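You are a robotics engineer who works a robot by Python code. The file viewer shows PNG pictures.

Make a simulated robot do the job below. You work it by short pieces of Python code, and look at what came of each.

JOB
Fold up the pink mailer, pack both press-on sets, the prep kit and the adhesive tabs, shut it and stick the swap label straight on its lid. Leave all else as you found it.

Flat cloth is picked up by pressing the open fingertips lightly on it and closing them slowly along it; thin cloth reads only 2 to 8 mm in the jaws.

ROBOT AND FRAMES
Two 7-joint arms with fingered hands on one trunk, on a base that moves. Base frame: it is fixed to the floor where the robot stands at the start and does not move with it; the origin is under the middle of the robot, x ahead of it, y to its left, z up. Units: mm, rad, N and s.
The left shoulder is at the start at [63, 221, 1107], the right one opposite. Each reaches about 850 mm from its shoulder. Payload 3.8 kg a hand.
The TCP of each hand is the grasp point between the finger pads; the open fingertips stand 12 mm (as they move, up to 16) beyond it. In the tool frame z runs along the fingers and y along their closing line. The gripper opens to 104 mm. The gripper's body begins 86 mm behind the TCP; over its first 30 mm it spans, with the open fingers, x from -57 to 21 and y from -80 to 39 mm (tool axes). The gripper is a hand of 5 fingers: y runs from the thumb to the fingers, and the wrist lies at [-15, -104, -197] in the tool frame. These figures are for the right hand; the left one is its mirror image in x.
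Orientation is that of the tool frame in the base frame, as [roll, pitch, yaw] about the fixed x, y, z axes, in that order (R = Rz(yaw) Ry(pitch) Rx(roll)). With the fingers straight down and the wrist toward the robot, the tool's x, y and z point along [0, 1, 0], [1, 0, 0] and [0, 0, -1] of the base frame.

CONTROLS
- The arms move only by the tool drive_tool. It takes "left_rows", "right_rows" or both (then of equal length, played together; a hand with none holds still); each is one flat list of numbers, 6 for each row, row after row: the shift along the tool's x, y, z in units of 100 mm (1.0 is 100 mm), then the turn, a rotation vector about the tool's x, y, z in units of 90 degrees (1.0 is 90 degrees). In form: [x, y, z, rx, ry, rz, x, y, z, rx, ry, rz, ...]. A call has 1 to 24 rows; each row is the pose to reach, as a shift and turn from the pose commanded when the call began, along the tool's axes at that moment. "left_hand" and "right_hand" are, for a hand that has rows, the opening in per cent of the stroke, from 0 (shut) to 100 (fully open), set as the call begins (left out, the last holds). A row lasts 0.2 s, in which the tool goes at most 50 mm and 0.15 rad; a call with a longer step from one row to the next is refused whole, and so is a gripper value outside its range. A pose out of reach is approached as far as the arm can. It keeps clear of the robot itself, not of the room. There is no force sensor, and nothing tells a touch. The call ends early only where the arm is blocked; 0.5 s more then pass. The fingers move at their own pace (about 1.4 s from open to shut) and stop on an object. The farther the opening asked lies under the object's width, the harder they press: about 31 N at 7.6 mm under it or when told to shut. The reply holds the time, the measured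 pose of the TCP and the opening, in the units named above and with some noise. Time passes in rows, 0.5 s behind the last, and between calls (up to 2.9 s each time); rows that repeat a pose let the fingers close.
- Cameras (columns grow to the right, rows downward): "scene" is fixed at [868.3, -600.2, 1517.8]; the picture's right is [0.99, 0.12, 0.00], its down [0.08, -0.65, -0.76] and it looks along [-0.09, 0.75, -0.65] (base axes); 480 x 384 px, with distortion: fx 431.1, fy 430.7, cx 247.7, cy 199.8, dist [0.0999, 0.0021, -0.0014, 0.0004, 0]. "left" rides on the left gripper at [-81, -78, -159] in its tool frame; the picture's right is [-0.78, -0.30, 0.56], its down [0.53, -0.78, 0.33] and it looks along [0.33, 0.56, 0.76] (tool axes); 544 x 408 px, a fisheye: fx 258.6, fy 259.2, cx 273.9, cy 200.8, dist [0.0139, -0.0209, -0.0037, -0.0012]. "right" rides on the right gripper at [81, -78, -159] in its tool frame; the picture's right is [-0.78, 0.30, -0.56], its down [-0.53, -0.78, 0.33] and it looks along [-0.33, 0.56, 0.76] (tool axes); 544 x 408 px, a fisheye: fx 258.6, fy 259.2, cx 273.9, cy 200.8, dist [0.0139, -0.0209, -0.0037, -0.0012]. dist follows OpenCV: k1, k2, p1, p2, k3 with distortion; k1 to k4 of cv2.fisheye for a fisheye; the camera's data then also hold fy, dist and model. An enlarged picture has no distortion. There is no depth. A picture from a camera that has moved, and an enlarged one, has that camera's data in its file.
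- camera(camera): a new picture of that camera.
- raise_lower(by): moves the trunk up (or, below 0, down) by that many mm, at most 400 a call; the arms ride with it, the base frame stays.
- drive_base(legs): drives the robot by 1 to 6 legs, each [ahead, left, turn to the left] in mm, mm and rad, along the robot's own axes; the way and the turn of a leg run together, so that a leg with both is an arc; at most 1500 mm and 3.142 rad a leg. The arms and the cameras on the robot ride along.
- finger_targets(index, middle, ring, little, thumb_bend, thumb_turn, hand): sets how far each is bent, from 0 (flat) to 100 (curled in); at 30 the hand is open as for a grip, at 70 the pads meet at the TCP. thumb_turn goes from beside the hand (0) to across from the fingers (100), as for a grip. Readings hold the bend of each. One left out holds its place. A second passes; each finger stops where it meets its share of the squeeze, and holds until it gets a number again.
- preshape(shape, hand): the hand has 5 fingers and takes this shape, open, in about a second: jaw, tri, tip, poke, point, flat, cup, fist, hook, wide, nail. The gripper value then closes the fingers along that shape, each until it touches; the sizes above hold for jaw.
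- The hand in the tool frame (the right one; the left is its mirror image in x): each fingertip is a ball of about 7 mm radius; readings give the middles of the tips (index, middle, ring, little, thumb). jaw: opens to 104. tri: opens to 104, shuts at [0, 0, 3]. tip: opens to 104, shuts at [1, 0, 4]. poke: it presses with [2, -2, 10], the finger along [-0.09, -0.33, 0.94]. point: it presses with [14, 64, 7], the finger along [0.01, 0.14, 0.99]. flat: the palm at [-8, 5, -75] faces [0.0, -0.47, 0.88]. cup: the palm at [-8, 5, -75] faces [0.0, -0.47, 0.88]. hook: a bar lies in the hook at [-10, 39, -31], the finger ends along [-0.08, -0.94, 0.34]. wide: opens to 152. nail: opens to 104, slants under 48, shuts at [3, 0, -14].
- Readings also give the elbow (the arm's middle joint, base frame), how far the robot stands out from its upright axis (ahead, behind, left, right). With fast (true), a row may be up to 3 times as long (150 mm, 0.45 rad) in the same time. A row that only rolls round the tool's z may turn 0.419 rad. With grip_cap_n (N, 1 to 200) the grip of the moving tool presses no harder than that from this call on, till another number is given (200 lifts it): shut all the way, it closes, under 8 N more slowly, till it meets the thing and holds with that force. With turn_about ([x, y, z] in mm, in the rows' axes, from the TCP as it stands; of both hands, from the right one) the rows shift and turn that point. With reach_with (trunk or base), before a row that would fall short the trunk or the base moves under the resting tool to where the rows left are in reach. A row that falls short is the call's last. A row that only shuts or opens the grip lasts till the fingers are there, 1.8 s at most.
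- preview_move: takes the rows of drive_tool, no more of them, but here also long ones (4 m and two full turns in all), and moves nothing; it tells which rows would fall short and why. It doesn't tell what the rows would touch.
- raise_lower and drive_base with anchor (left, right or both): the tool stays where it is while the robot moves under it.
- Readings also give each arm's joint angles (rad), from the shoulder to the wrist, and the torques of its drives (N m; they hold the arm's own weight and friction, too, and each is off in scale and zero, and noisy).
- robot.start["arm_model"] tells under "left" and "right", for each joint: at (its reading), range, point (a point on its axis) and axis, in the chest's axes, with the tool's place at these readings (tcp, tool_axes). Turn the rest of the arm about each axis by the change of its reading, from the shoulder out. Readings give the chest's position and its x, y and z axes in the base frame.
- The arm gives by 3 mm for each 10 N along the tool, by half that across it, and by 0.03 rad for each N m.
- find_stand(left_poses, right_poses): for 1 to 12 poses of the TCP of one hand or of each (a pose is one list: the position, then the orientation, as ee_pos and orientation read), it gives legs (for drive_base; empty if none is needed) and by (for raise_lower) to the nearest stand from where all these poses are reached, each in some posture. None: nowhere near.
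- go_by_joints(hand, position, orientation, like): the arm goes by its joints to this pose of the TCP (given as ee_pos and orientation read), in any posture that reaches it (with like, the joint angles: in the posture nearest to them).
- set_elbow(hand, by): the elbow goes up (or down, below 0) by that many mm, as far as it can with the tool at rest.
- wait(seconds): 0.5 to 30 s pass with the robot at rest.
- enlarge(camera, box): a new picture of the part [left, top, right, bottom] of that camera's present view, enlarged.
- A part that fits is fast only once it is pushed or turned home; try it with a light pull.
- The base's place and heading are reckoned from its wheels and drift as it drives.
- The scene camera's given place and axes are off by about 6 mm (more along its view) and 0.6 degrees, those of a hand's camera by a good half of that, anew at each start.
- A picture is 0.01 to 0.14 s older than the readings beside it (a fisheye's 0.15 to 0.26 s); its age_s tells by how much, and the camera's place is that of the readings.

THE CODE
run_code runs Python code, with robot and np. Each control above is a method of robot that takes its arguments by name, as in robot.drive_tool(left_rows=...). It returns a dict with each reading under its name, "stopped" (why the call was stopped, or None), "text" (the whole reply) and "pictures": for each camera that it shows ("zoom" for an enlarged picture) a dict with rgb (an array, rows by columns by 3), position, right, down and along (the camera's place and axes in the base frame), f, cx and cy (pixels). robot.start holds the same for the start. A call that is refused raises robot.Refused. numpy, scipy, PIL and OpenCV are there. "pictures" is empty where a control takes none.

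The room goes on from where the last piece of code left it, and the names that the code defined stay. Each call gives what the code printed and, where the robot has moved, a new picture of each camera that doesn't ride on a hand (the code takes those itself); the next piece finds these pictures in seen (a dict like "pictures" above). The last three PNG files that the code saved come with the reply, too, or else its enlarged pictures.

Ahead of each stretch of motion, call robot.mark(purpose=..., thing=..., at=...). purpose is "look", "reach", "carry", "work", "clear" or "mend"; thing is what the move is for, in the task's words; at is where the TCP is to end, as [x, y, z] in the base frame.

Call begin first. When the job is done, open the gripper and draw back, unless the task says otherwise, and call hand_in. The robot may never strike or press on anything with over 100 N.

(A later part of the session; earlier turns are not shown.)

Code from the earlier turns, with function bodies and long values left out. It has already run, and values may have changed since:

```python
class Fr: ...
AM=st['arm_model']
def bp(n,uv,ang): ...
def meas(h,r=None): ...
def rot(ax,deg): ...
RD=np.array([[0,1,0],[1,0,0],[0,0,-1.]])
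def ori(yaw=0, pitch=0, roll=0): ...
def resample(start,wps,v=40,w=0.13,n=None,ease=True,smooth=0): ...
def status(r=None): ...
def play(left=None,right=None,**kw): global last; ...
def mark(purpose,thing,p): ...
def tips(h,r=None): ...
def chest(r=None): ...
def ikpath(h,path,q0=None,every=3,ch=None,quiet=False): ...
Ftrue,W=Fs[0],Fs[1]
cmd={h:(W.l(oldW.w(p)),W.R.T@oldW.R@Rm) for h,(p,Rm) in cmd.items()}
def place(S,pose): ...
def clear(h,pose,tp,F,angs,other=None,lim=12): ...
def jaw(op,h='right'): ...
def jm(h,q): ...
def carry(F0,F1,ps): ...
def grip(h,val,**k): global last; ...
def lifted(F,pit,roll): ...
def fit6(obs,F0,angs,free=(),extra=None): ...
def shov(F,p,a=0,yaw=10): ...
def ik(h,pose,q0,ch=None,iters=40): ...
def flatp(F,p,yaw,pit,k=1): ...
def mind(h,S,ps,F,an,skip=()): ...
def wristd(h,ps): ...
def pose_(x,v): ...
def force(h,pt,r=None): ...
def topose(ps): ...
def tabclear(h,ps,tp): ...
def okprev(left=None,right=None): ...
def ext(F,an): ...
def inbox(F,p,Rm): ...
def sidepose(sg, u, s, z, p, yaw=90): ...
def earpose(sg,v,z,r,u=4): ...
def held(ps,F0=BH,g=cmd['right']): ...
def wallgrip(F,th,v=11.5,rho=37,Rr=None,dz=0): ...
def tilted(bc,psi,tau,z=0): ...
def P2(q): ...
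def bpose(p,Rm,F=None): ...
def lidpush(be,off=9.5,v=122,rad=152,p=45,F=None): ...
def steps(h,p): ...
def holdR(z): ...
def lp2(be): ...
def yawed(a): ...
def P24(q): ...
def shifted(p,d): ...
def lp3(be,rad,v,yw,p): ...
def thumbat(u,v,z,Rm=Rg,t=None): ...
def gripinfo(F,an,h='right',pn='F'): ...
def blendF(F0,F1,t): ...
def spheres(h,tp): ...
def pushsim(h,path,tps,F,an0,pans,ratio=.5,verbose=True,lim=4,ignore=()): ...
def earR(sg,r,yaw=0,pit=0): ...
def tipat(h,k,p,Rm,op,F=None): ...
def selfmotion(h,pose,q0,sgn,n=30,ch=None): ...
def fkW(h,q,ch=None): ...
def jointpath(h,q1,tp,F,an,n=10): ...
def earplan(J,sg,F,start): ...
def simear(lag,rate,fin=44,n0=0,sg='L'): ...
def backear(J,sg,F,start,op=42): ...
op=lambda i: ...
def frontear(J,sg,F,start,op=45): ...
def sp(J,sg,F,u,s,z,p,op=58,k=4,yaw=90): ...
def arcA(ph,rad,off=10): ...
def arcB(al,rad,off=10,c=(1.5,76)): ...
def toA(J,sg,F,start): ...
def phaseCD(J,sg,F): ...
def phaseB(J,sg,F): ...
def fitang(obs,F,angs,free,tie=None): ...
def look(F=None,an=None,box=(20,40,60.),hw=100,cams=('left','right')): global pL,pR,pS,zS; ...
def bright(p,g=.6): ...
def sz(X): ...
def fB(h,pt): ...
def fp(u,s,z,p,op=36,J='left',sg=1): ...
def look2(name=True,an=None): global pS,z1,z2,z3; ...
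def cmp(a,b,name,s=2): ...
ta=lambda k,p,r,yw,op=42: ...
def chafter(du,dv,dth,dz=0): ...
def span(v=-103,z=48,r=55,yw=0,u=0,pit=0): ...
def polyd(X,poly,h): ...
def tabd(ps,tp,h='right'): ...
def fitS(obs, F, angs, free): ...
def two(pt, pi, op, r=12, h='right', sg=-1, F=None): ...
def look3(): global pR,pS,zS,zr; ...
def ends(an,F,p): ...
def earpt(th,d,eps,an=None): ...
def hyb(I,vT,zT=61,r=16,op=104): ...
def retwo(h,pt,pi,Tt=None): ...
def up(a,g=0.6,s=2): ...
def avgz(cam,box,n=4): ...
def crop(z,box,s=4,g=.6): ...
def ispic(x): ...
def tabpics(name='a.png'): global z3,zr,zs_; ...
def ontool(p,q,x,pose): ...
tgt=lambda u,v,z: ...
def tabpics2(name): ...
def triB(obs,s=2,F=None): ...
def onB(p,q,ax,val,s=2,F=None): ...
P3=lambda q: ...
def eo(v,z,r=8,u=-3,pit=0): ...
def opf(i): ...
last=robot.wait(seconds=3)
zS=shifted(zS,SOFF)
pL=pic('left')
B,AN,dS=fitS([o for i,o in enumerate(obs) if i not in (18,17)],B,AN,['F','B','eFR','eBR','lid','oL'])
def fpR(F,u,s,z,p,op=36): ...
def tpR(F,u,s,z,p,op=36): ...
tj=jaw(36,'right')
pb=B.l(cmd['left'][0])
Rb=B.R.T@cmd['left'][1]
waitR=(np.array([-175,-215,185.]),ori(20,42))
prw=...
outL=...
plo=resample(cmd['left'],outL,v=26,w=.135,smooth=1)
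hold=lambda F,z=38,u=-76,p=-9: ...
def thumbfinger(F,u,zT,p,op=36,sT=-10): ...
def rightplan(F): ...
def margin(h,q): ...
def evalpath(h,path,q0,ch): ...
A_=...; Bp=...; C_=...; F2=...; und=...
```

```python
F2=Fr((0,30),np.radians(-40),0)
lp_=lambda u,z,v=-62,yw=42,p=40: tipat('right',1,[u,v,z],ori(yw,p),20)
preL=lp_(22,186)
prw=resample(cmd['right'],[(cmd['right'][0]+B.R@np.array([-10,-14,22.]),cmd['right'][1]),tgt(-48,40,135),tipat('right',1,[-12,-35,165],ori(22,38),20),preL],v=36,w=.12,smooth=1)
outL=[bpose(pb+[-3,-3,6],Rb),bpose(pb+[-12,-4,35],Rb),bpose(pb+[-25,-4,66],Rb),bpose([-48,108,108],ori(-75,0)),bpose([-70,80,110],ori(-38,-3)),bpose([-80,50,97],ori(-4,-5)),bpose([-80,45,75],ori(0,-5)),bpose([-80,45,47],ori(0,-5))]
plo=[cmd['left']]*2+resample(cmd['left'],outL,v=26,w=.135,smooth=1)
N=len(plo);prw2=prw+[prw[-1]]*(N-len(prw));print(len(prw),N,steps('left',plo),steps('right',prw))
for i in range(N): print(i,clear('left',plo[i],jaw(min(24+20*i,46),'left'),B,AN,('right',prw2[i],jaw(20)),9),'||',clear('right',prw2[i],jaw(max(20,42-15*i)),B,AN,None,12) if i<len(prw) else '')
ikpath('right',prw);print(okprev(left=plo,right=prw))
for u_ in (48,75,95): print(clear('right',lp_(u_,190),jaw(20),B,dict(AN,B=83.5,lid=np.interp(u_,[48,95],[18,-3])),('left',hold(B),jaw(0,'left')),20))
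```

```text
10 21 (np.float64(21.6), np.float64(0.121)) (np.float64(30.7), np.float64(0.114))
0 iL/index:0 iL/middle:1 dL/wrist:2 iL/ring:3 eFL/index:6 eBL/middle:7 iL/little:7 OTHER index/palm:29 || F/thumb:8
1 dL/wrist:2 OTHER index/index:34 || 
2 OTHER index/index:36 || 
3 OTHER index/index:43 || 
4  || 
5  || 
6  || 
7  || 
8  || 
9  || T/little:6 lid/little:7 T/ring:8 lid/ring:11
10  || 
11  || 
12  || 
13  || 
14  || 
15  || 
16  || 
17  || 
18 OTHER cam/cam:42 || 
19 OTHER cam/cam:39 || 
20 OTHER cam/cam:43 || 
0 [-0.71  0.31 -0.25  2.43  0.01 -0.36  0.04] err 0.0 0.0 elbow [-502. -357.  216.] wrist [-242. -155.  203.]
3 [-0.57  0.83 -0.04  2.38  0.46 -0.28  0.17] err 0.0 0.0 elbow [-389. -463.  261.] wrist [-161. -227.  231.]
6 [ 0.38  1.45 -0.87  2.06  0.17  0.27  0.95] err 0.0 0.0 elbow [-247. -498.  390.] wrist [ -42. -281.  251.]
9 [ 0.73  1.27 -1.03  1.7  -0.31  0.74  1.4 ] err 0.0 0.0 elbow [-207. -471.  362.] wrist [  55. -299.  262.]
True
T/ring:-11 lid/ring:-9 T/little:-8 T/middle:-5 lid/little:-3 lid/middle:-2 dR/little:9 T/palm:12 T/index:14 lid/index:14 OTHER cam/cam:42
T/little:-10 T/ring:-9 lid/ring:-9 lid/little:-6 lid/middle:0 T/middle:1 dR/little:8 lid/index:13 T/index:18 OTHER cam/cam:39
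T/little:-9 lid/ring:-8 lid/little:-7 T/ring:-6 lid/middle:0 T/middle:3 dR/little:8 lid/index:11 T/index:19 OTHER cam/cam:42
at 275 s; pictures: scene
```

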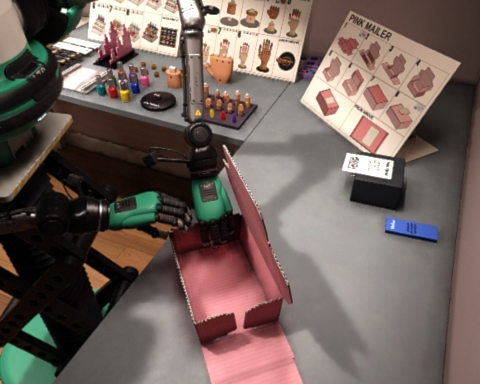

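```python
OPL=40
lp_=lambda u,z,v=-58,yw=36,p=52: tipat('right',1,[u,v,z],ori(yw,p),OPL)
for u_ in (32,48,66,80): print(u_,clear('right',lp_(u_,158),jaw(OPL),B,dict(AN,B=83.5,lid=np.interp(u_,[48,80],[18,-3])),('left',hold(B),jaw(0,'left')),14))
preL=lp_(26,158)
prw=resample(cmd['right'],[(cmd['right'][0]+B.R@np.array([-10,-14,24.]),cmd['right'][1]),tgt(-48,40,140),tipat('right',1,[-12,-32,156],ori(20,45),OPL),preL],v=36,w=.12,smooth=1)
prw2=prw+[prw[-1]]*(N-len(prw));print(len(prw),steps('right',prw))
worst=[]
for i in range(N):
    a=clear('left',plo[i],jaw(46,'left'),B,AN,('right',prw2[i],jaw(OPL)),7);b=clear('right',prw2[i],jaw(OPL),B,AN,None,12) if i<len(prw) else ''
    if a or b: print(i,a,'||',b)
ikpath('right',prw);print(okprev(left=plo,right=prw))
```

```text
32 
48 lid/little:-1 lid/ring:2 dR/little:6 lid/middle:9 T/ring:10 T/little:12 OTHER cam/cam:41
66 lid/little:1 lid/ring:3 dR/little:10 lid/middle:10 OTHER cam/cam:33
80 lid/little:3 lid/ring:3 lid/middle:9 dR/little:12 OTHER cam/cam:30
10 (np.float64(29.4), np.float64(0.11))
0 dL/wrist:2 OTHER index/palm:21 || F/thumb:8
1 dL/wrist:2 OTHER index/palm:30 || 
2 OTHER index/index:32 || 
3 OTHER index/index:37 || 
0 [-0.71  0.31 -0.25  2.43  0.01 -0.37  0.03] err 0.0 0.0 elbow [-503. -356.  216.] wrist [-243. -154.  204.]
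3 [-0.6   0.76 -0.04  2.39  0.4  -0.27  0.16] err 0.0 0.0 elbow [-407. -452.  253.] wrist [-172. -224.  224.]
6 [-0.07  1.34 -0.52  2.04  0.51  0.35  0.47] err 0.0 0.0 elbow [-269. -498.  355.] wrist [ -70. -285.  202.]
9 [ 0.45  1.17 -0.89  1.61  0.01  0.77  0.98] err 0.0 0.0 elbow [-223. -463.  321.] wrist [  29. -306.  178.]
True
at 275 s; pictures: scene
```

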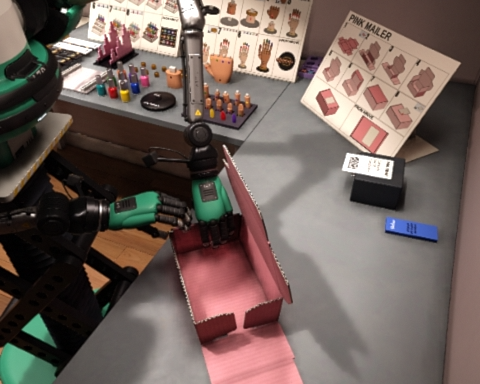

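```python
mark('reach','pink mailer: front wall (left hand) and lid (right hand)',plo[-1][0])
ok=play(left=plo,right=prw,left_hand=46/1.52,right_hand=OPL/1.04)
status();print(B.l(tips('left')).round(1))
look(box=(0,0,60.),hw=90)
```

```text
left pos [-67.7 -62.8  49.7] err [-1.9 -0.9  2.7] roterr [-0.5 -0.8 -0.5] open 45.4 q [ 1.21 -0.09 -1.78  1.57  0.68 -1.72  2.17]
right pos [ 65.5 -88.5 140. ] err [-1.   0.8  1.1] roterr [-0.1 -0.1 -0.3] open 40.5 q [ 0.44  1.17 -0.88  1.62  0.02  0.76  0.97]
t 279.9 stopped None
[[ -52.4   38.6   43.1]
 [ -52.4   56.3   42.8]
 [ -51.7   72.3   47. ]
 [ -49.1   87.4   58.3]
 [-112.3   46.6   49.3]]
at 280 s; pictures: scene, s.png, l.png, r.png
```

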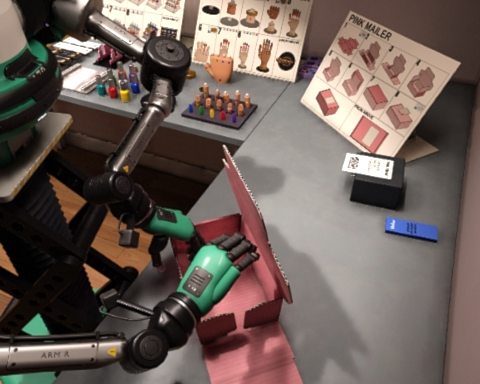

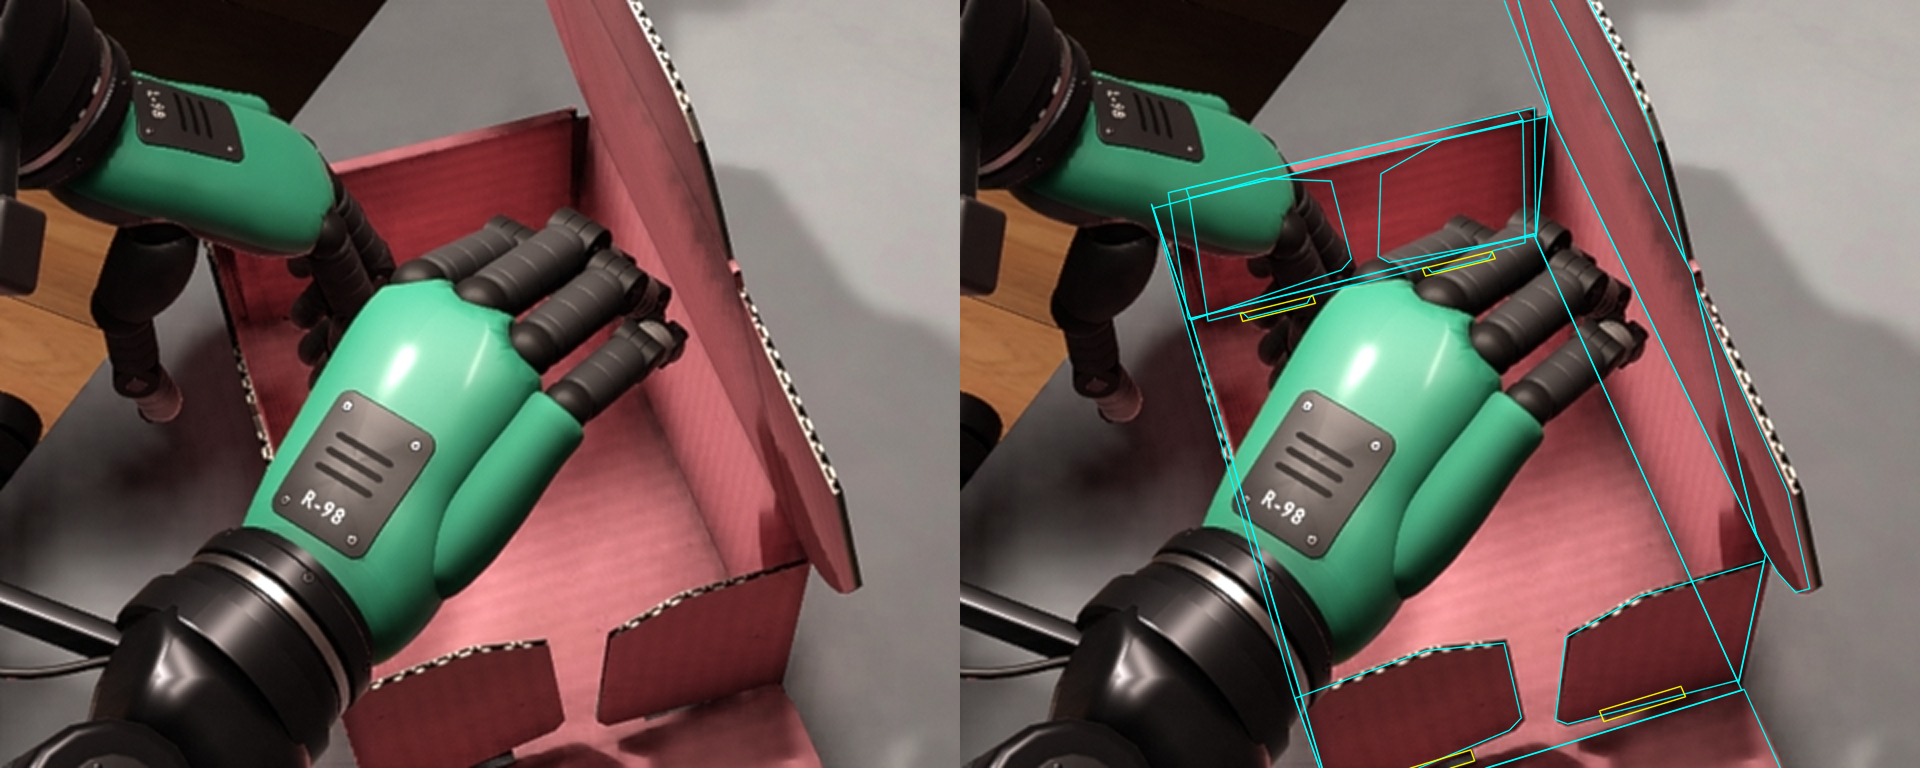

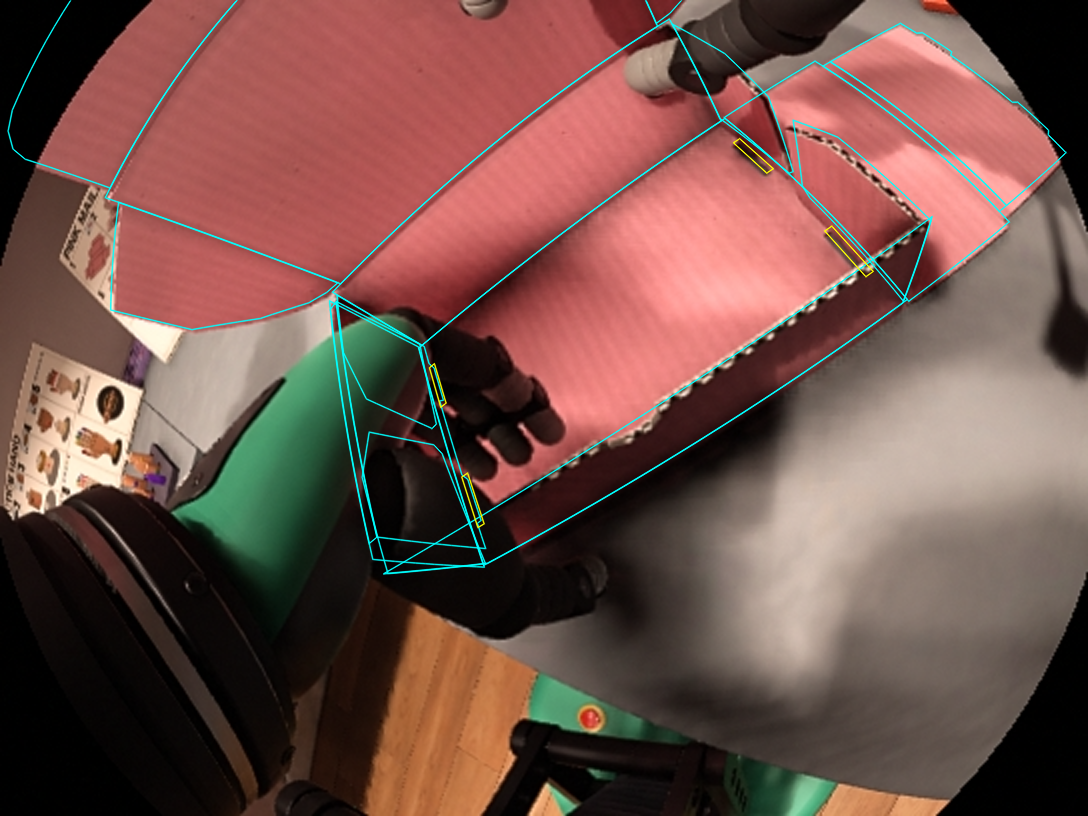

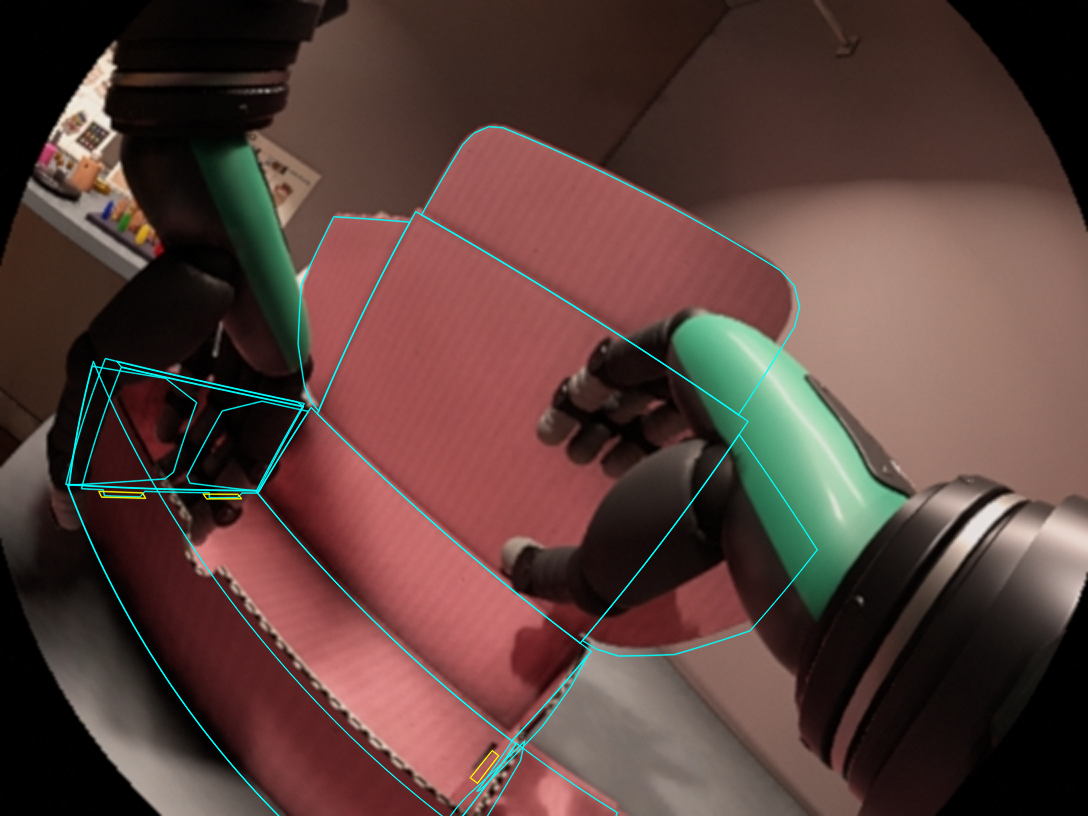

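```python
a=bpose([-78,45,45.5],ori(0,-5))
mark('work','pink mailer: hold the front wall',hold(B)[0])
play(left=[a]*4,left_hand=0,grip_cap_n=200);print(last['left_opening'],B.l(tips('left')).round(1))
pl=[bpose([-76.5,45,42],ori(0,-7)),hold(B,38,-74.5,-9)]
pr=[cmd['right']]*2+[lp_(u_,z_) for u_,z_ in ((42,158),(55,158),(68,158),(79,157),(84,156),(84,156))]
if last['left_opening']<6 and okprev(left=pl,right=pr):
    mark('work','pink mailer: push the lid back',pr[-1][0])
    play(left=pl,right=pr);status();print(fB('left',meas('left')[0]),fB('right',tips('right')[2]),B.l(tips('left')).round(1))
    look(B,dict(AN,F=88,B=83.5,lid=-5),box=(0,0,60.),hw=90,cams=('left',))
```

```text
16.3 [[-66.5  39.3  44.3]
 [-65.7  56.   43.7]
 [-65.7  71.6  47.1]
 [-57.8  87.2  58.6]
 [-98.   45.5  47.3]]
at 281 s; pictures: scene
```

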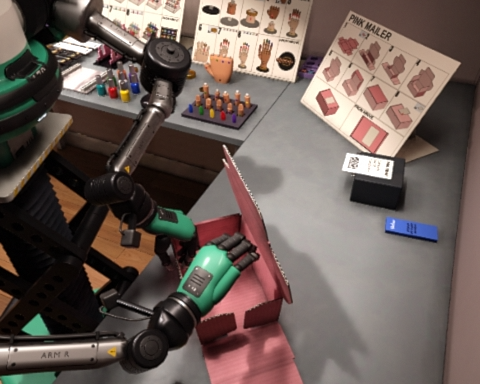

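```python
grip('left',0);print(B.l(tips('left')).round(1))
if last['left_opening']<6 and okprev(left=pl,right=pr):
    mark('work','pink mailer: push the lid back',pr[-1][0])
    play(left=pl,right=pr);status();print(fB('left',meas('left')[0]),fB('right',tips('right')[2]),B.l(tips('left')).round(1))
    look(B,dict(AN,F=88,B=83.5,lid=-5),box=(0,0,60.),hw=90,cams=('left',))
```

```text
left opening 0.0 [[-5.7, 4.1, 4.0], [8.6, 3.1, 4.6], [27.9, 0.3, 0.3], [41.9, 2.6, -13.4], [-1.4, -8.0, 2.1]] 282.4
[[-76.2  39.4  44.9]
 [-77.1  53.7  44.1]
 [-79.3  73.1  48.3]
 [-75.8  87.2  61.6]
 [-88.   43.8  47.7]]
left pos [-63.7 -60.4  46.8] err [-2.2 -2.1  8.8] roterr [-0.2 -1.5 -0.5] open 0.0 q [ 1.13 -0.05 -1.68  1.56  0.63 -1.72  2.07]
right pos [108.8 -52.2 137.7] err [-1.9 -0.4  0.8] roterr [ 0.1 -0.2 -0.1] open 40.5 q [ 0.61  1.   -0.96  1.45 -0.1   0.76  1.09]
t 284.3 stopped None
[ 1.1 -0.  -8.1] [-2.  -2.6 -0.1] [[-75.   40.4  42.2]
 [-74.8  52.9  42.3]
 [-77.   72.7  45.9]
 [-73.9  86.7  59.2]
 [-86.9  43.9  45.2]]
at 284 s; pictures: scene, s.png, l.png
```

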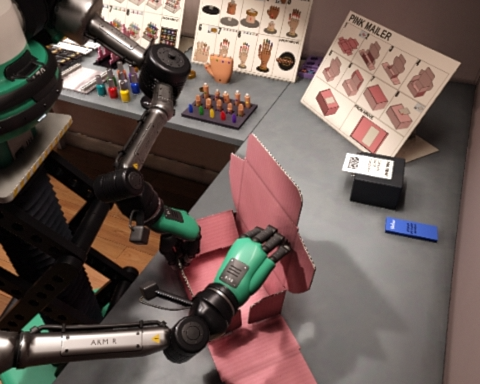

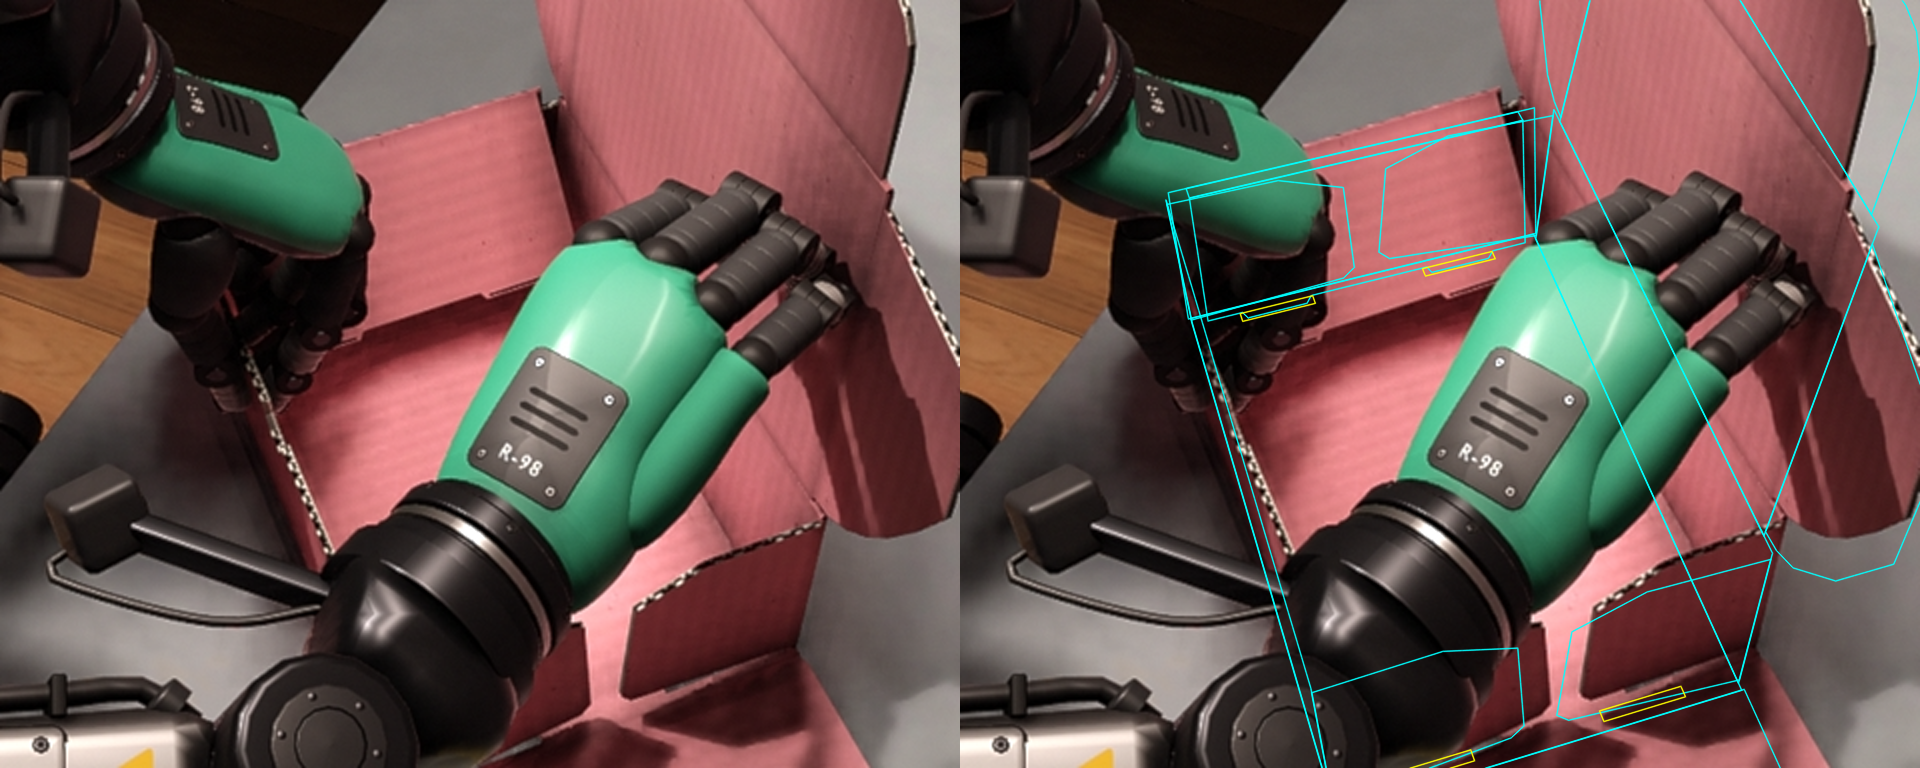

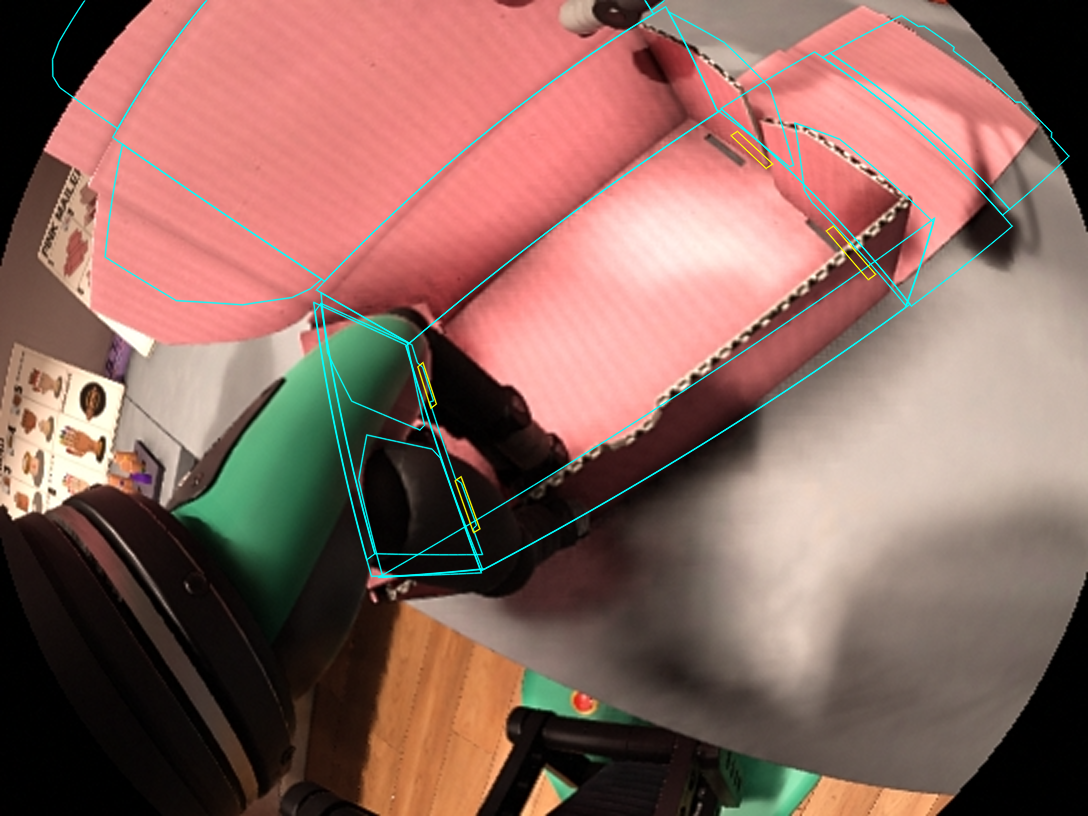

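```python
obs=[(zS,'base',[[75.5,-118.5]],P2((797,648))),(zS,'eBR',[[145,-115.5]],P2((822,521))),(zS,'eBR',[[129.2,-185.4]],P2((636,608))),(zS,'eBR',[[142.2,-160.2]],P2((692,563))),(zS,'eBR',[[77,-180.5]],P2((631,698))),
(zS,'oL',[[75.5,192.4]],P2((542,90))),(zS,'eBL',[[145,115.5]],P2((561,101))),(zS,'iL',[[25,270]],P2((486,294))),(zS,'iL',[[-25,270]],P2((361,329))),(zS,'lid',[[292.3,-108]],P2((889,189))),
(pL,'base',[[-75.5,-118.5]],P2((893,285))),(pL,'F',[[-147.5,-115.7]],P2((908,201))),(pL,'oR',[[75.5,-192.4]],P2((781,50))),(pL,'iR',[[68.4,-270]],P2((863,6))),(pL,'iR',[[-68.4,-270]],P2((1036,126))),(pL,'base',[[39.2,-112.25]],P2((725,149))),(pL,'eFR',[[-129.2,-185.5]],P2((763,123))),(pL,'eBR',[[145,-115.5]],P2((641,24))),(pL,'lid',[[292.3,108]],P2((91,184)))]
B,AN,dS=fitS(obs,B,dict(AN,sL=65,iL=65,lid=0),['F','B','eFR','eBR','lid','oL','iL'])
print(B.l(tips('left')).round(1),B.l(tips('right')).round(1))
look(box=(0,0,60.),hw=90)
```

```text
pose [ 20.4 -38.7] 44.9 dS [-0.9 -1.   0.6] {'F': 87.3, 'B': 85.7, 'eFR': 94.9, 'eBR': 89.3, 'lid': -3.2, 'oL': 87.4, 'iL': 70.6} res [0.8 1.6 2.3 2.9 0.6 1.3 1.1 1.2 1.8 0.8 1.6 1.6 1.1 0.4 1.9 0.3 1.1 2.8
 3.1]
[[-72.8  39.4  42.2]
 [-71.6  51.8  42.3]
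 [-72.1  71.7  45.9]
 [-68.   85.5  59.2]
 [-84.4  43.8  45.2]] [[  66.8  -57.4  156.9]
 [  75.9  -71.5  156.8]
 [  81.9  -86.1  159.5]
 [  82.3 -103.8  168.6]
 [  40.4  -80.4  113.4]]
at 284 s; pictures: s.png, l.png, r.png
```

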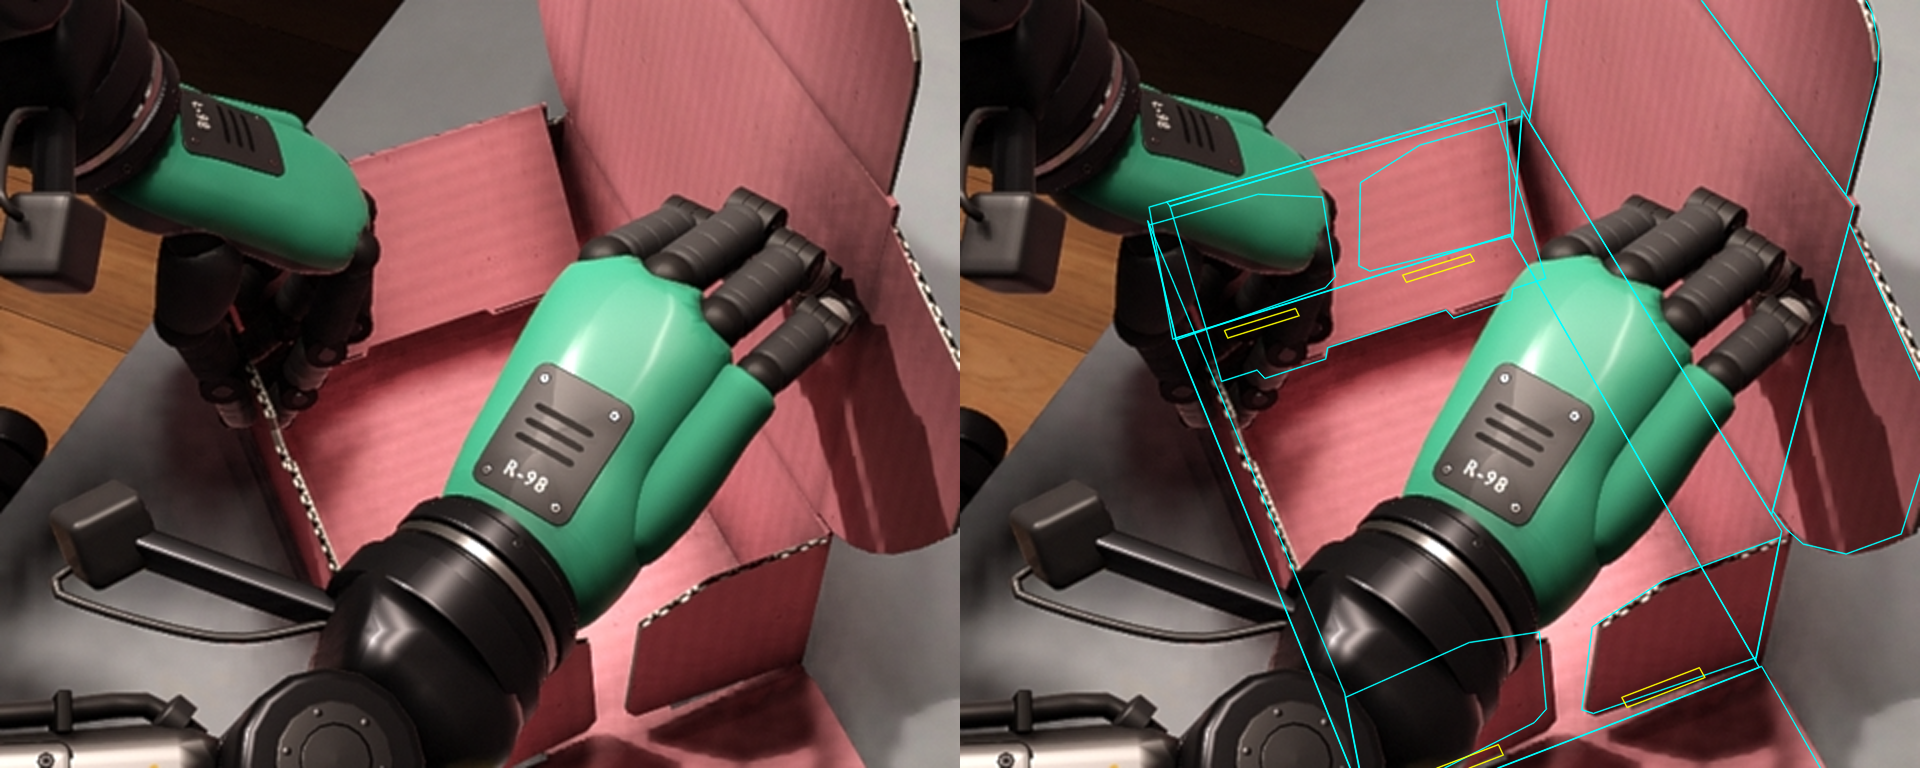

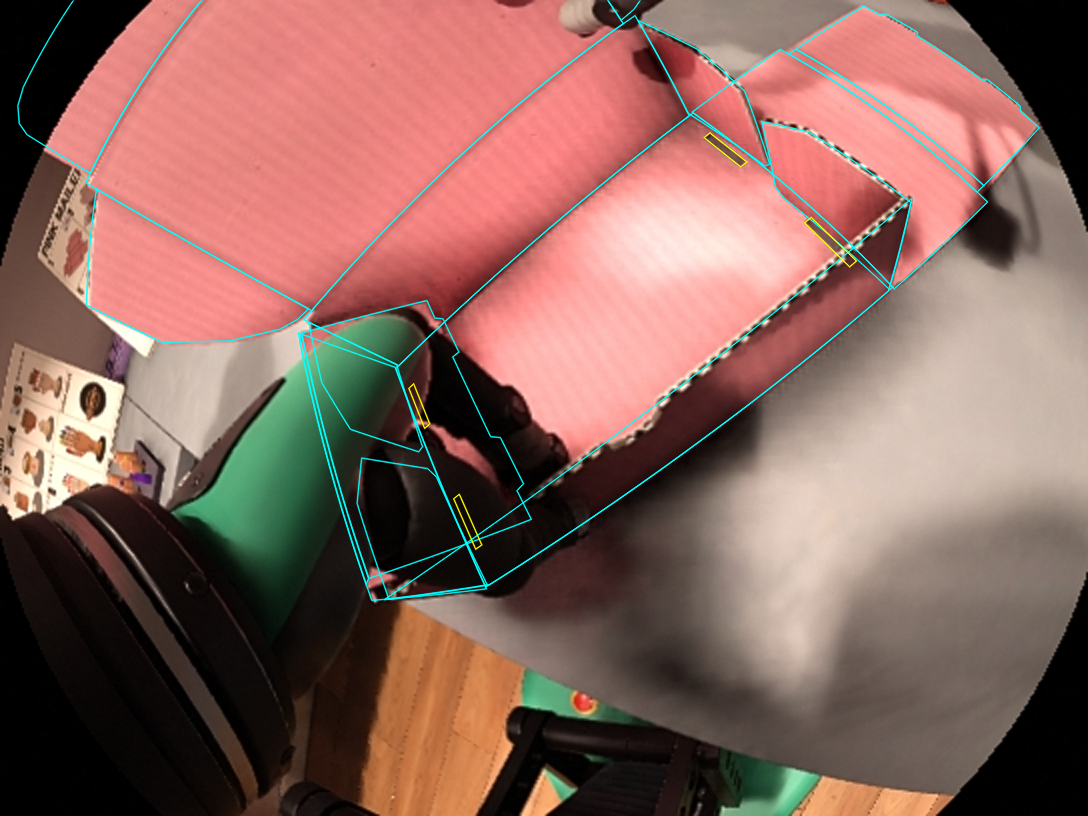

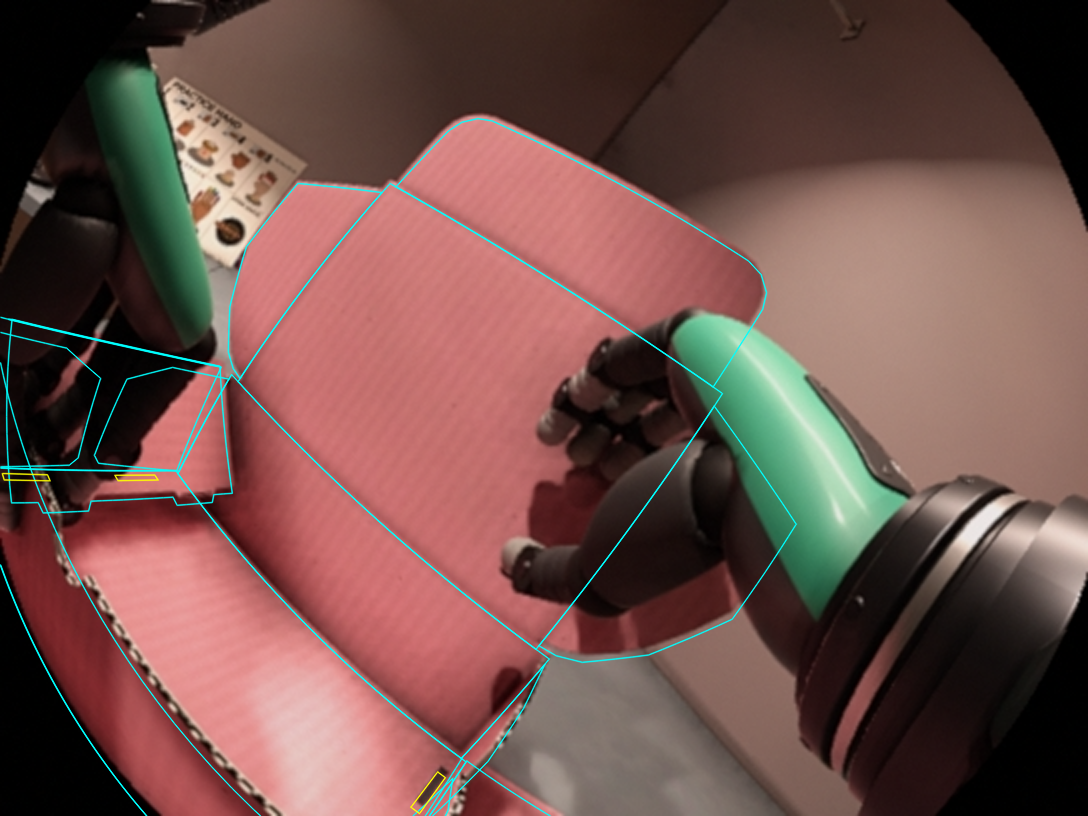

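```python
print([earpt(85.7,d,89.3).round(1) for d in (44,48,52)],[earpt(90,d,89.3).round(1) for d in (40,44,48)])
land=two([-87.5,-103,60],[30.5,-116.8,77],104,r=20);T=jaw(104);print(B.l(T@land[1].T+land[0]).round(1))
hov=(land[0]+[0,0,24],land[1])
mid=bpose([25,-92,142],rot('z',18)@rot('x',8)@rot('y',-30)@RD)
pr=resample(cmd['right'],[lp_(60,158),mid,(land[0]+B.R@np.array([2,0,48.]),land[1]),hov],v=26,w=.125,smooth=1);print(len(pr),steps('right',pr))
for i,ps in enumerate(pr): print(i,clear('right',ps,jaw(min(104,40+15*(i+1))),B,dict(AN,lid=8 if i>0 else -3),('left',meas('left'),last['left_fingertips']),10))
print(clear('right',land,T,B,dict(AN,lid=8),('left',meas('left'),last['left_fingertips']),10));ikpath('right',pr);print(okprev(right=pr))
```

```text
[array([  35.8, -116.9,   78.2]), array([  28.8, -117. ,   76.1]), array([  24.6, -117.1,   74.4])] [array([  34.1, -116.9,   75.3]), array([  30.1, -116.9,   75. ]), array([  23.2, -117. ,   72.5])]
[[  29.6 -116.7   76.9]
 [  28.1 -132.2   69.9]
 [  26.3 -149.4   67.6]
 [  18.8 -169.3   79.5]
 [ -86.6 -103.1   60.1]]
12 (np.float64(13.4), np.float64(0.113))
0 lid/little:7 lid/ring:7 OTHER cam/cam:44
1 lid/ring:-8 lid/little:-7 lid/middle:-3 dR/little:0 lid/index:7 T/ring:8 OTHER cam/cam:35
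2 lid/ring:-8 lid/little:-7 lid/middle:-6 dR/little:-4 lid/index:3 T/ring:7 dR/ring:7 T/middle:9 OTHER cam/cam:19
3 dR/little:-8 lid/middle:-8 lid/ring:-8 lid/index:-4 lid/little:-4 dR/ring:0 T/middle:6 T/ring:7 OTHER cam/cam:8
4 lid/middle:-9 dR/little:-8 dR/ring:-7 lid/ring:-7 lid/index:-6 OTHER cam/cam:2 lid/little:3 T/middle:6 dR/middle:7
5 dR/little:-8 dR/ring:-8 lid/middle:-8 lid/ring:-5 lid/index:-4 dR/middle:2 OTHER cam/cam:3
6 dR/ring:-4 lid/middle:-1 dR/middle:1 dR/little:2 lid/index:3 lid/ring:3 OTHER cam/cam:9
7 dR/ring:8 dR/middle:10 lid/middle:10 OTHER cam/cam:16
8 OTHER cam/cam:23
9 OTHER cam/cam:28
10 OTHER cam/cam:25
11 F/thumb:5 OTHER cam/cam:15
F/thumb:-2 eBR/index:-1 OTHER cam/cam:1 eFR/thumb:3 eBR/middle:7
0 [ 0.63  1.01 -0.97  1.44 -0.12  0.81  1.11] err 0.0 0.0 elbow [-191. -429.  300.] wrist [  73. -274.  177.]
3 [ 0.75  1.19 -1.11  1.66 -0.25  0.51  1.43] err 0.0 0.0 elbow [-197. -458.  343.] wrist [  51. -276.  226.]
6 [ 1.14  1.3  -1.51  1.8  -0.66  0.3   2.11] err 0.0 0.0 elbow [-195. -471.  389.] wrist [  37. -273.  264.]
9 [ 1.62  1.33 -2.03  1.85 -1.14  0.29  2.92] err 0.0 0.0 elbow [-193. -474.  423.] wrist [  28. -279.  277.]
11 [ 1.72  1.29 -2.21  1.82 -1.06  0.23  2.9 ] err 0.0 0.0 elbow [-185. -468.  429.] wrist [  26. -282.  257.]
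True
at 284 s; pictures: scene
```

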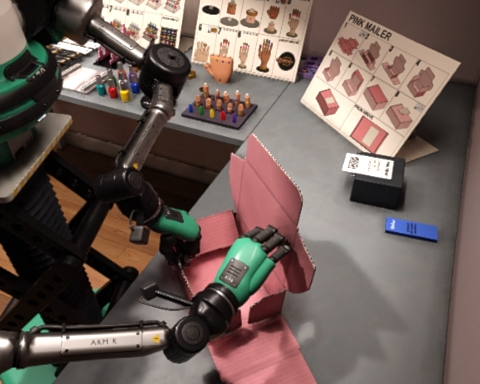

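```python
def eartop(n,d,an,r=7.3):
    rho=np.interp(d,[0,44.7,69.9],[70.5,67.7,54.7]);su=1 if n[1]=='B' else -1;sv=1 if n[2]=='L' else -1
    return bp(n,[su*(74.5+rho),sv*(115.6+d),0],an)+[0,0,r-.9]
OPE=54
print([eartop(n,d,AN).round(1) for n in ('eFR','eBR') for d in (36,40,44)],[eartop(n,40,dict(AN,F=91,B=91)).round(1) for n in ('eFR','eBR')])
pT,pI=eartop('eFR',41,AN),eartop('eBR',43,AN);print(np.linalg.norm(pT-pI),np.linalg.norm(jaw(OPE)[0]-jaw(OPE)[4]))
land=two(pT,pI,OPE,r=10);T=jaw(OPE);print(B.l(T@land[1].T+land[0]).round(1))
hov=(land[0]+[0,0,14],land[1])
w=[lp_(52,160,v=-64),bpose([12,-96,150],rot('z',24)@rot('x',-4)@rot('y',-32)@RD),bpose([2,-116,132],rot('z',8)@rot('x',2)@rot('y',-12)@RD),(land[0]+[0,0,32],land[1]),hov]
pr=resample(cmd['right'],w,v=26,w=.125,smooth=1);print(len(pr),steps('right',pr))
for i,ps in enumerate(pr): print(i,clear('right',ps,T,B,dict(AN,lid=8 if i>0 else -3),('left',meas('left'),last['left_fingertips']),10))
print(clear('right',land,T,B,dict(AN,lid=8),('left',meas('left'),last['left_fingertips']),10));ikpath('right',pr,every=2);print(okprev(right=pr))
```

```text
[array([ -41.9, -112.6,   76.2]), array([ -37.9, -112.3,   76.2]), array([ -33.9, -112. ,   76.1]), array([  43.7, -115.9,   77.2]), array([  39.7, -116. ,   77.2]), array([  35.6, -116. ,   77.3])] [array([ -33.6, -112.3,   73.7]), array([  33.2, -116. ,   73.7])]
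73.69275737788563 69.41320050066916
[[  34.5 -115.9   77.2]
 [  33.1 -132.4   74. ]
 [  31.  -149.1   76.2]
 [  30.2 -166.3   85.3]
 [ -34.8 -112.3   76.2]]
14 (np.float64(13.3), np.float64(0.111))
0 lid/little:10 OTHER cam/cam:44
1 lid/little:0 lid/ring:3 dR/little:4 lid/middle:9 OTHER cam/cam:45
2 lid/little:6 dR/little:7 lid/ring:9 OTHER cam/cam:31
3 dR/little:10 OTHER cam/cam:20
4 OTHER cam/cam:11
5 OTHER cam/cam:5
6 OTHER cam/cam:2
7 OTHER cam/cam:4
8 OTHER cam/cam:10
9 OTHER cam/cam:18
10 OTHER cam/cam:29
11 OTHER cam/cam:40
12 
13 OTHER cam/cam:39
eBR/index:-2 eFR/thumb:-2 eBR/middle:7 OTHER cam/cam:31
0 [ 0.62  1.03 -0.96  1.45 -0.11  0.81  1.1 ] err 0.0 0.0 elbow [-193. -432.  301.] wrist [  71. -278.  178.]
2 [ 0.65  1.16 -1.    1.61 -0.18  0.66  1.19] err 0.0 0.0 elbow [-202. -456.  331.] wrist [  55. -288.  212.]
4 [ 0.79  1.29 -1.14  1.77 -0.39  0.42  1.46] err 0.0 0.0 elbow [-207. -473.  366.] wrist [  37. -282.  254.]
6 [ 1.14  1.33 -1.48  1.85 -0.88  0.29  2.09] err 0.0 0.0 elbow [-200. -475.  394.] wrist [  30. -269.  280.]
8 [ 1.44  1.3  -1.76  1.88 -1.49  0.34  2.88] err 0.0 0.0 elbow [-187. -469.  412.] wrist [  32. -251.  298.]
10 [ 1.23  1.26 -1.5   1.85 -1.74  0.54  3.  ] err 9.9 14.2 elbow [-182. -462.  394.] wrist [  40. -236.  304.]
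12 [ 0.73  1.13 -0.9   1.8  -1.92  0.82  3.  ] err 15.3 22.2 elbow [-188. -448.  335.] wrist [  51. -224.  298.]
13 [ 0.31  0.75 -0.27  1.79 -2.17  1.14  3.  ] err 6.7 9.5 elbow [-228. -397.  233.] wrist [  49. -225.  285.]
True
at 284 s; pictures: scene
```

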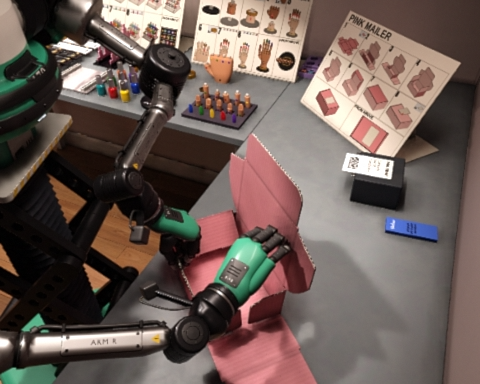

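```python
def jpath(h,q0,q1,tp,F,an,n=10,lim=14):
    o='right' if h=='left' else 'left'
    for t in np.linspace(0,1,n+1):
        ps,pts=fkW(h,q0+(q1-q0)*t);print('%.1f'%t,F.l(ps[0]).round(),'elb',pts[3].round(),tabclear(h,ps,tp),clear(h,ps,tp,F,an,(o,meas(o),last[o+'_fingertips']),lim))
ret=lp_(22,168,v=-104,yw=40,p=48)
pr=resample(cmd['right'],[lp_(58,160,v=-66),ret],v=28,smooth=1)
for ps in pr: print(clear('right',ps,T,B,dict(AN,lid=5),('left',meas('left'),last['left_fingertips']),10))
q0,_=ikpath('right',pr,quiet=True)
hov=(land[0]+[0,0,30],land[1])
q1,e,ea,_=ik('right',hov,[0.14,0.55,-0.18,1.86,0.73,-1.16,-0.02]);print(q0.round(2),q1.round(2),e)
jpath('right',q0,q1,T,B,dict(AN,lid=8))
```

```text
lid/little:-1 lid/ring:1 dR/little:2 lid/middle:7



[ 0.7   1.12 -1.01  1.37 -0.19  1.02  1.21] [ 0.29  0.61 -0.13  1.82  0.89 -1.28 -0.04] 1.6077746776921858e-13
0.0 [  -1. -110.  150.] elb [-192. -447.  327.] (116, 563) 
0.1 [  51. -126.  174.] elb [-191. -439.  315.] (138, 548) dR/middle:-5 lid/index:-4 dR/index:-3 dR/ring:1 lid/middle:6 T/index:7 T/middle:12 dR/little:12
0.2 [  89. -148.  193.] elb [-190. -431.  303.] (156, 547) dR/thumb:-7 OTHER cam/cam:43
0.3 [ 112. -172.  203.] elb [-192. -423.  290.] (165, 553) dR/thumb:-5
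0.4 [ 122. -194.  201.] elb [-194. -415.  278.] (165, 561) dR/thumb:7
0.5 [ 120. -208.  190.] elb [-198. -407.  266.] (156, 567) dR/thumb:12
0.6 [ 110. -211.  171.] elb [-203. -399.  254.] (140, 568) dR/thumb:14
0.7 [  92. -201.  150.] elb [-209. -392.  242.] (124, 566) 
0.8 [  67. -181.  130.] elb [-216. -384.  231.] (109, 561) dR/index:5
0.9 [  36. -151.  116.] elb [-224. -376.  220.] (101, 555) dR/index:-8 dR/middle:-5 dR/ring:11
1.0 [   0. -118.  110.] elb [-234. -369.  210.] (98, 552)
at 284 s; pictures: none, as the robot has not moved
```

```python
def jclear(h,q0,q1,tp,F,an,n=12):
    o='right' if h=='left' else 'left';S=spheres(h,tp);S2=spheres(o,last[o+'_fingertips']);X2=place(S2,meas(o));m=1e9
    for t in np.linspace(0,1,n+1):
        ps,_=fkW(h,q0+(q1-q0)*t);X=place(S,ps);m=min(m,min(mind(h,S,ps,F,an).values()),(np.linalg.norm(X[:,None]-X2,axis=2)-S[:,3,None]-S2[:,3]).min())
    return m
out=[]
for ru,rv,rz,ryw,rp in ((10,-120,168,36,42),(-5,-130,165,34,36),(-10,-150,165,30,36),(-20,-140,160,30,30),(0,-150,165,24,40),(-10,-165,165,18,42)):
    ret=lp_(ru,rz,v=rv,yw=ryw,p=rp);pr=resample(cmd['right'],[lp_(55,160,v=-72),ret],v=30,smooth=1);q0,w_=ikpath('right',pr,quiet=True)
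    cm=min(jclear('right',*[ik('right',ps,q0)[0]]*2,T,B,dict(AN,lid=5),1) for ps in pr[2:])
    for du,dv,dz in ((-10,-15,35),(-20,-25,35),(-25,-10,45)):
        hv=(land[0]+B.R@np.array([du,dv,dz*1.]),land[1]);q1,e,ea,_=ik('right',hv,[0.14,0.55,-0.18,1.86,0.73,-1.16,-0.02])
        print((ru,rv,rz,ryw,rp),(du,dv,dz),len(pr),round(cm),round(jclear('right',q0,q1,T,B,dict(AN,lid=8))),q0.round(1))
```

```text
(10, -120, 168, 36, 42) (-10, -15, 35) 4 32 3 [ 0.7  1.2 -1.   1.5 -0.2  0.9  1.3]
(10, -120, 168, 36, 42) (-20, -25, 35) 4 32 6 [ 0.7  1.2 -1.   1.5 -0.2  0.9  1.3]
(10, -120, 168, 36, 42) (-25, -10, 45) 4 32 1 [ 0.7  1.2 -1.   1.5 -0.2  0.9  1.3]
(-5, -130, 165, 34, 36) (-10, -15, 35) 5 34 9 [ 0.7  1.3 -1.1  1.6 -0.3  0.8  1.4]
(-5, -130, 165, 34, 36) (-20, -25, 35) 5 34 13 [ 0.7  1.3 -1.1  1.6 -0.3  0.8  1.4]
(-5, -130, 165, 34, 36) (-25, -10, 45) 5 34 8 [ 0.7  1.3 -1.1  1.6 -0.3  0.8  1.4]
(-10, -150, 165, 30, 36) (-10, -15, 35) 5 38 11 [ 0.7  1.3 -1.   1.6 -0.3  0.8  1.3]
(-10, -150, 165, 30, 36) (-20, -25, 35) 5 38 16 [ 0.7  1.3 -1.   1.6 -0.3  0.8  1.3]
(-10, -150, 165, 30, 36) (-25, -10, 45) 5 38 10 [ 0.7  1.3 -1.   1.6 -0.3  0.8  1.3]
(-20, -140, 160, 30, 30) (-10, -15, 35) 5 43 10 [ 0.8  1.4 -1.1  1.7 -0.4  0.7  1.5]
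(-20, -140, 160, 30, 30) (-20, -25, 35) 5 43 16 [ 0.8  1.4 -1.1  1.7 -0.4  0.7  1.5]
(-20, -140, 160, 30, 30) (-25, -10, 45) 5 43 10 [ 0.8  1.4 -1.1  1.7 -0.4  0.7  1.5]
(0, -150, 165, 24, 40) (-10, -15, 35) 5 35 6 [ 0.6  1.3 -1.   1.6 -0.1  0.7  1.2]
(0, -150, 165, 24, 40) (-20, -25, 35) 5 35 8 [ 0.6  1.3 -1.   1.6 -0.1  0.7  1.2]
(0, -150, 165, 24, 40) (-25, -10, 45) 5 35 6 [ 0.6  1.3 -1.   1.6 -0.1  0.7  1.2]
(-10, -165, 165, 18, 42) (-10, -15, 35) 5 43 12 [ 0.4  1.4 -0.9  1.7  0.1  0.6  1. ]
(-10, -165, 165, 18, 42) (-20, -25, 35) 5 43 23 [ 0.4  1.4 -0.9  1.7  0.1  0.6  1. ]
(-10, -165, 165, 18, 42) (-25, -10, 45) 5 43 18 [ 0.4  1.4 -0.9  1.7  0.1  0.6  1. ]
at 284 s; pictures: none, as the robot has not moved
```

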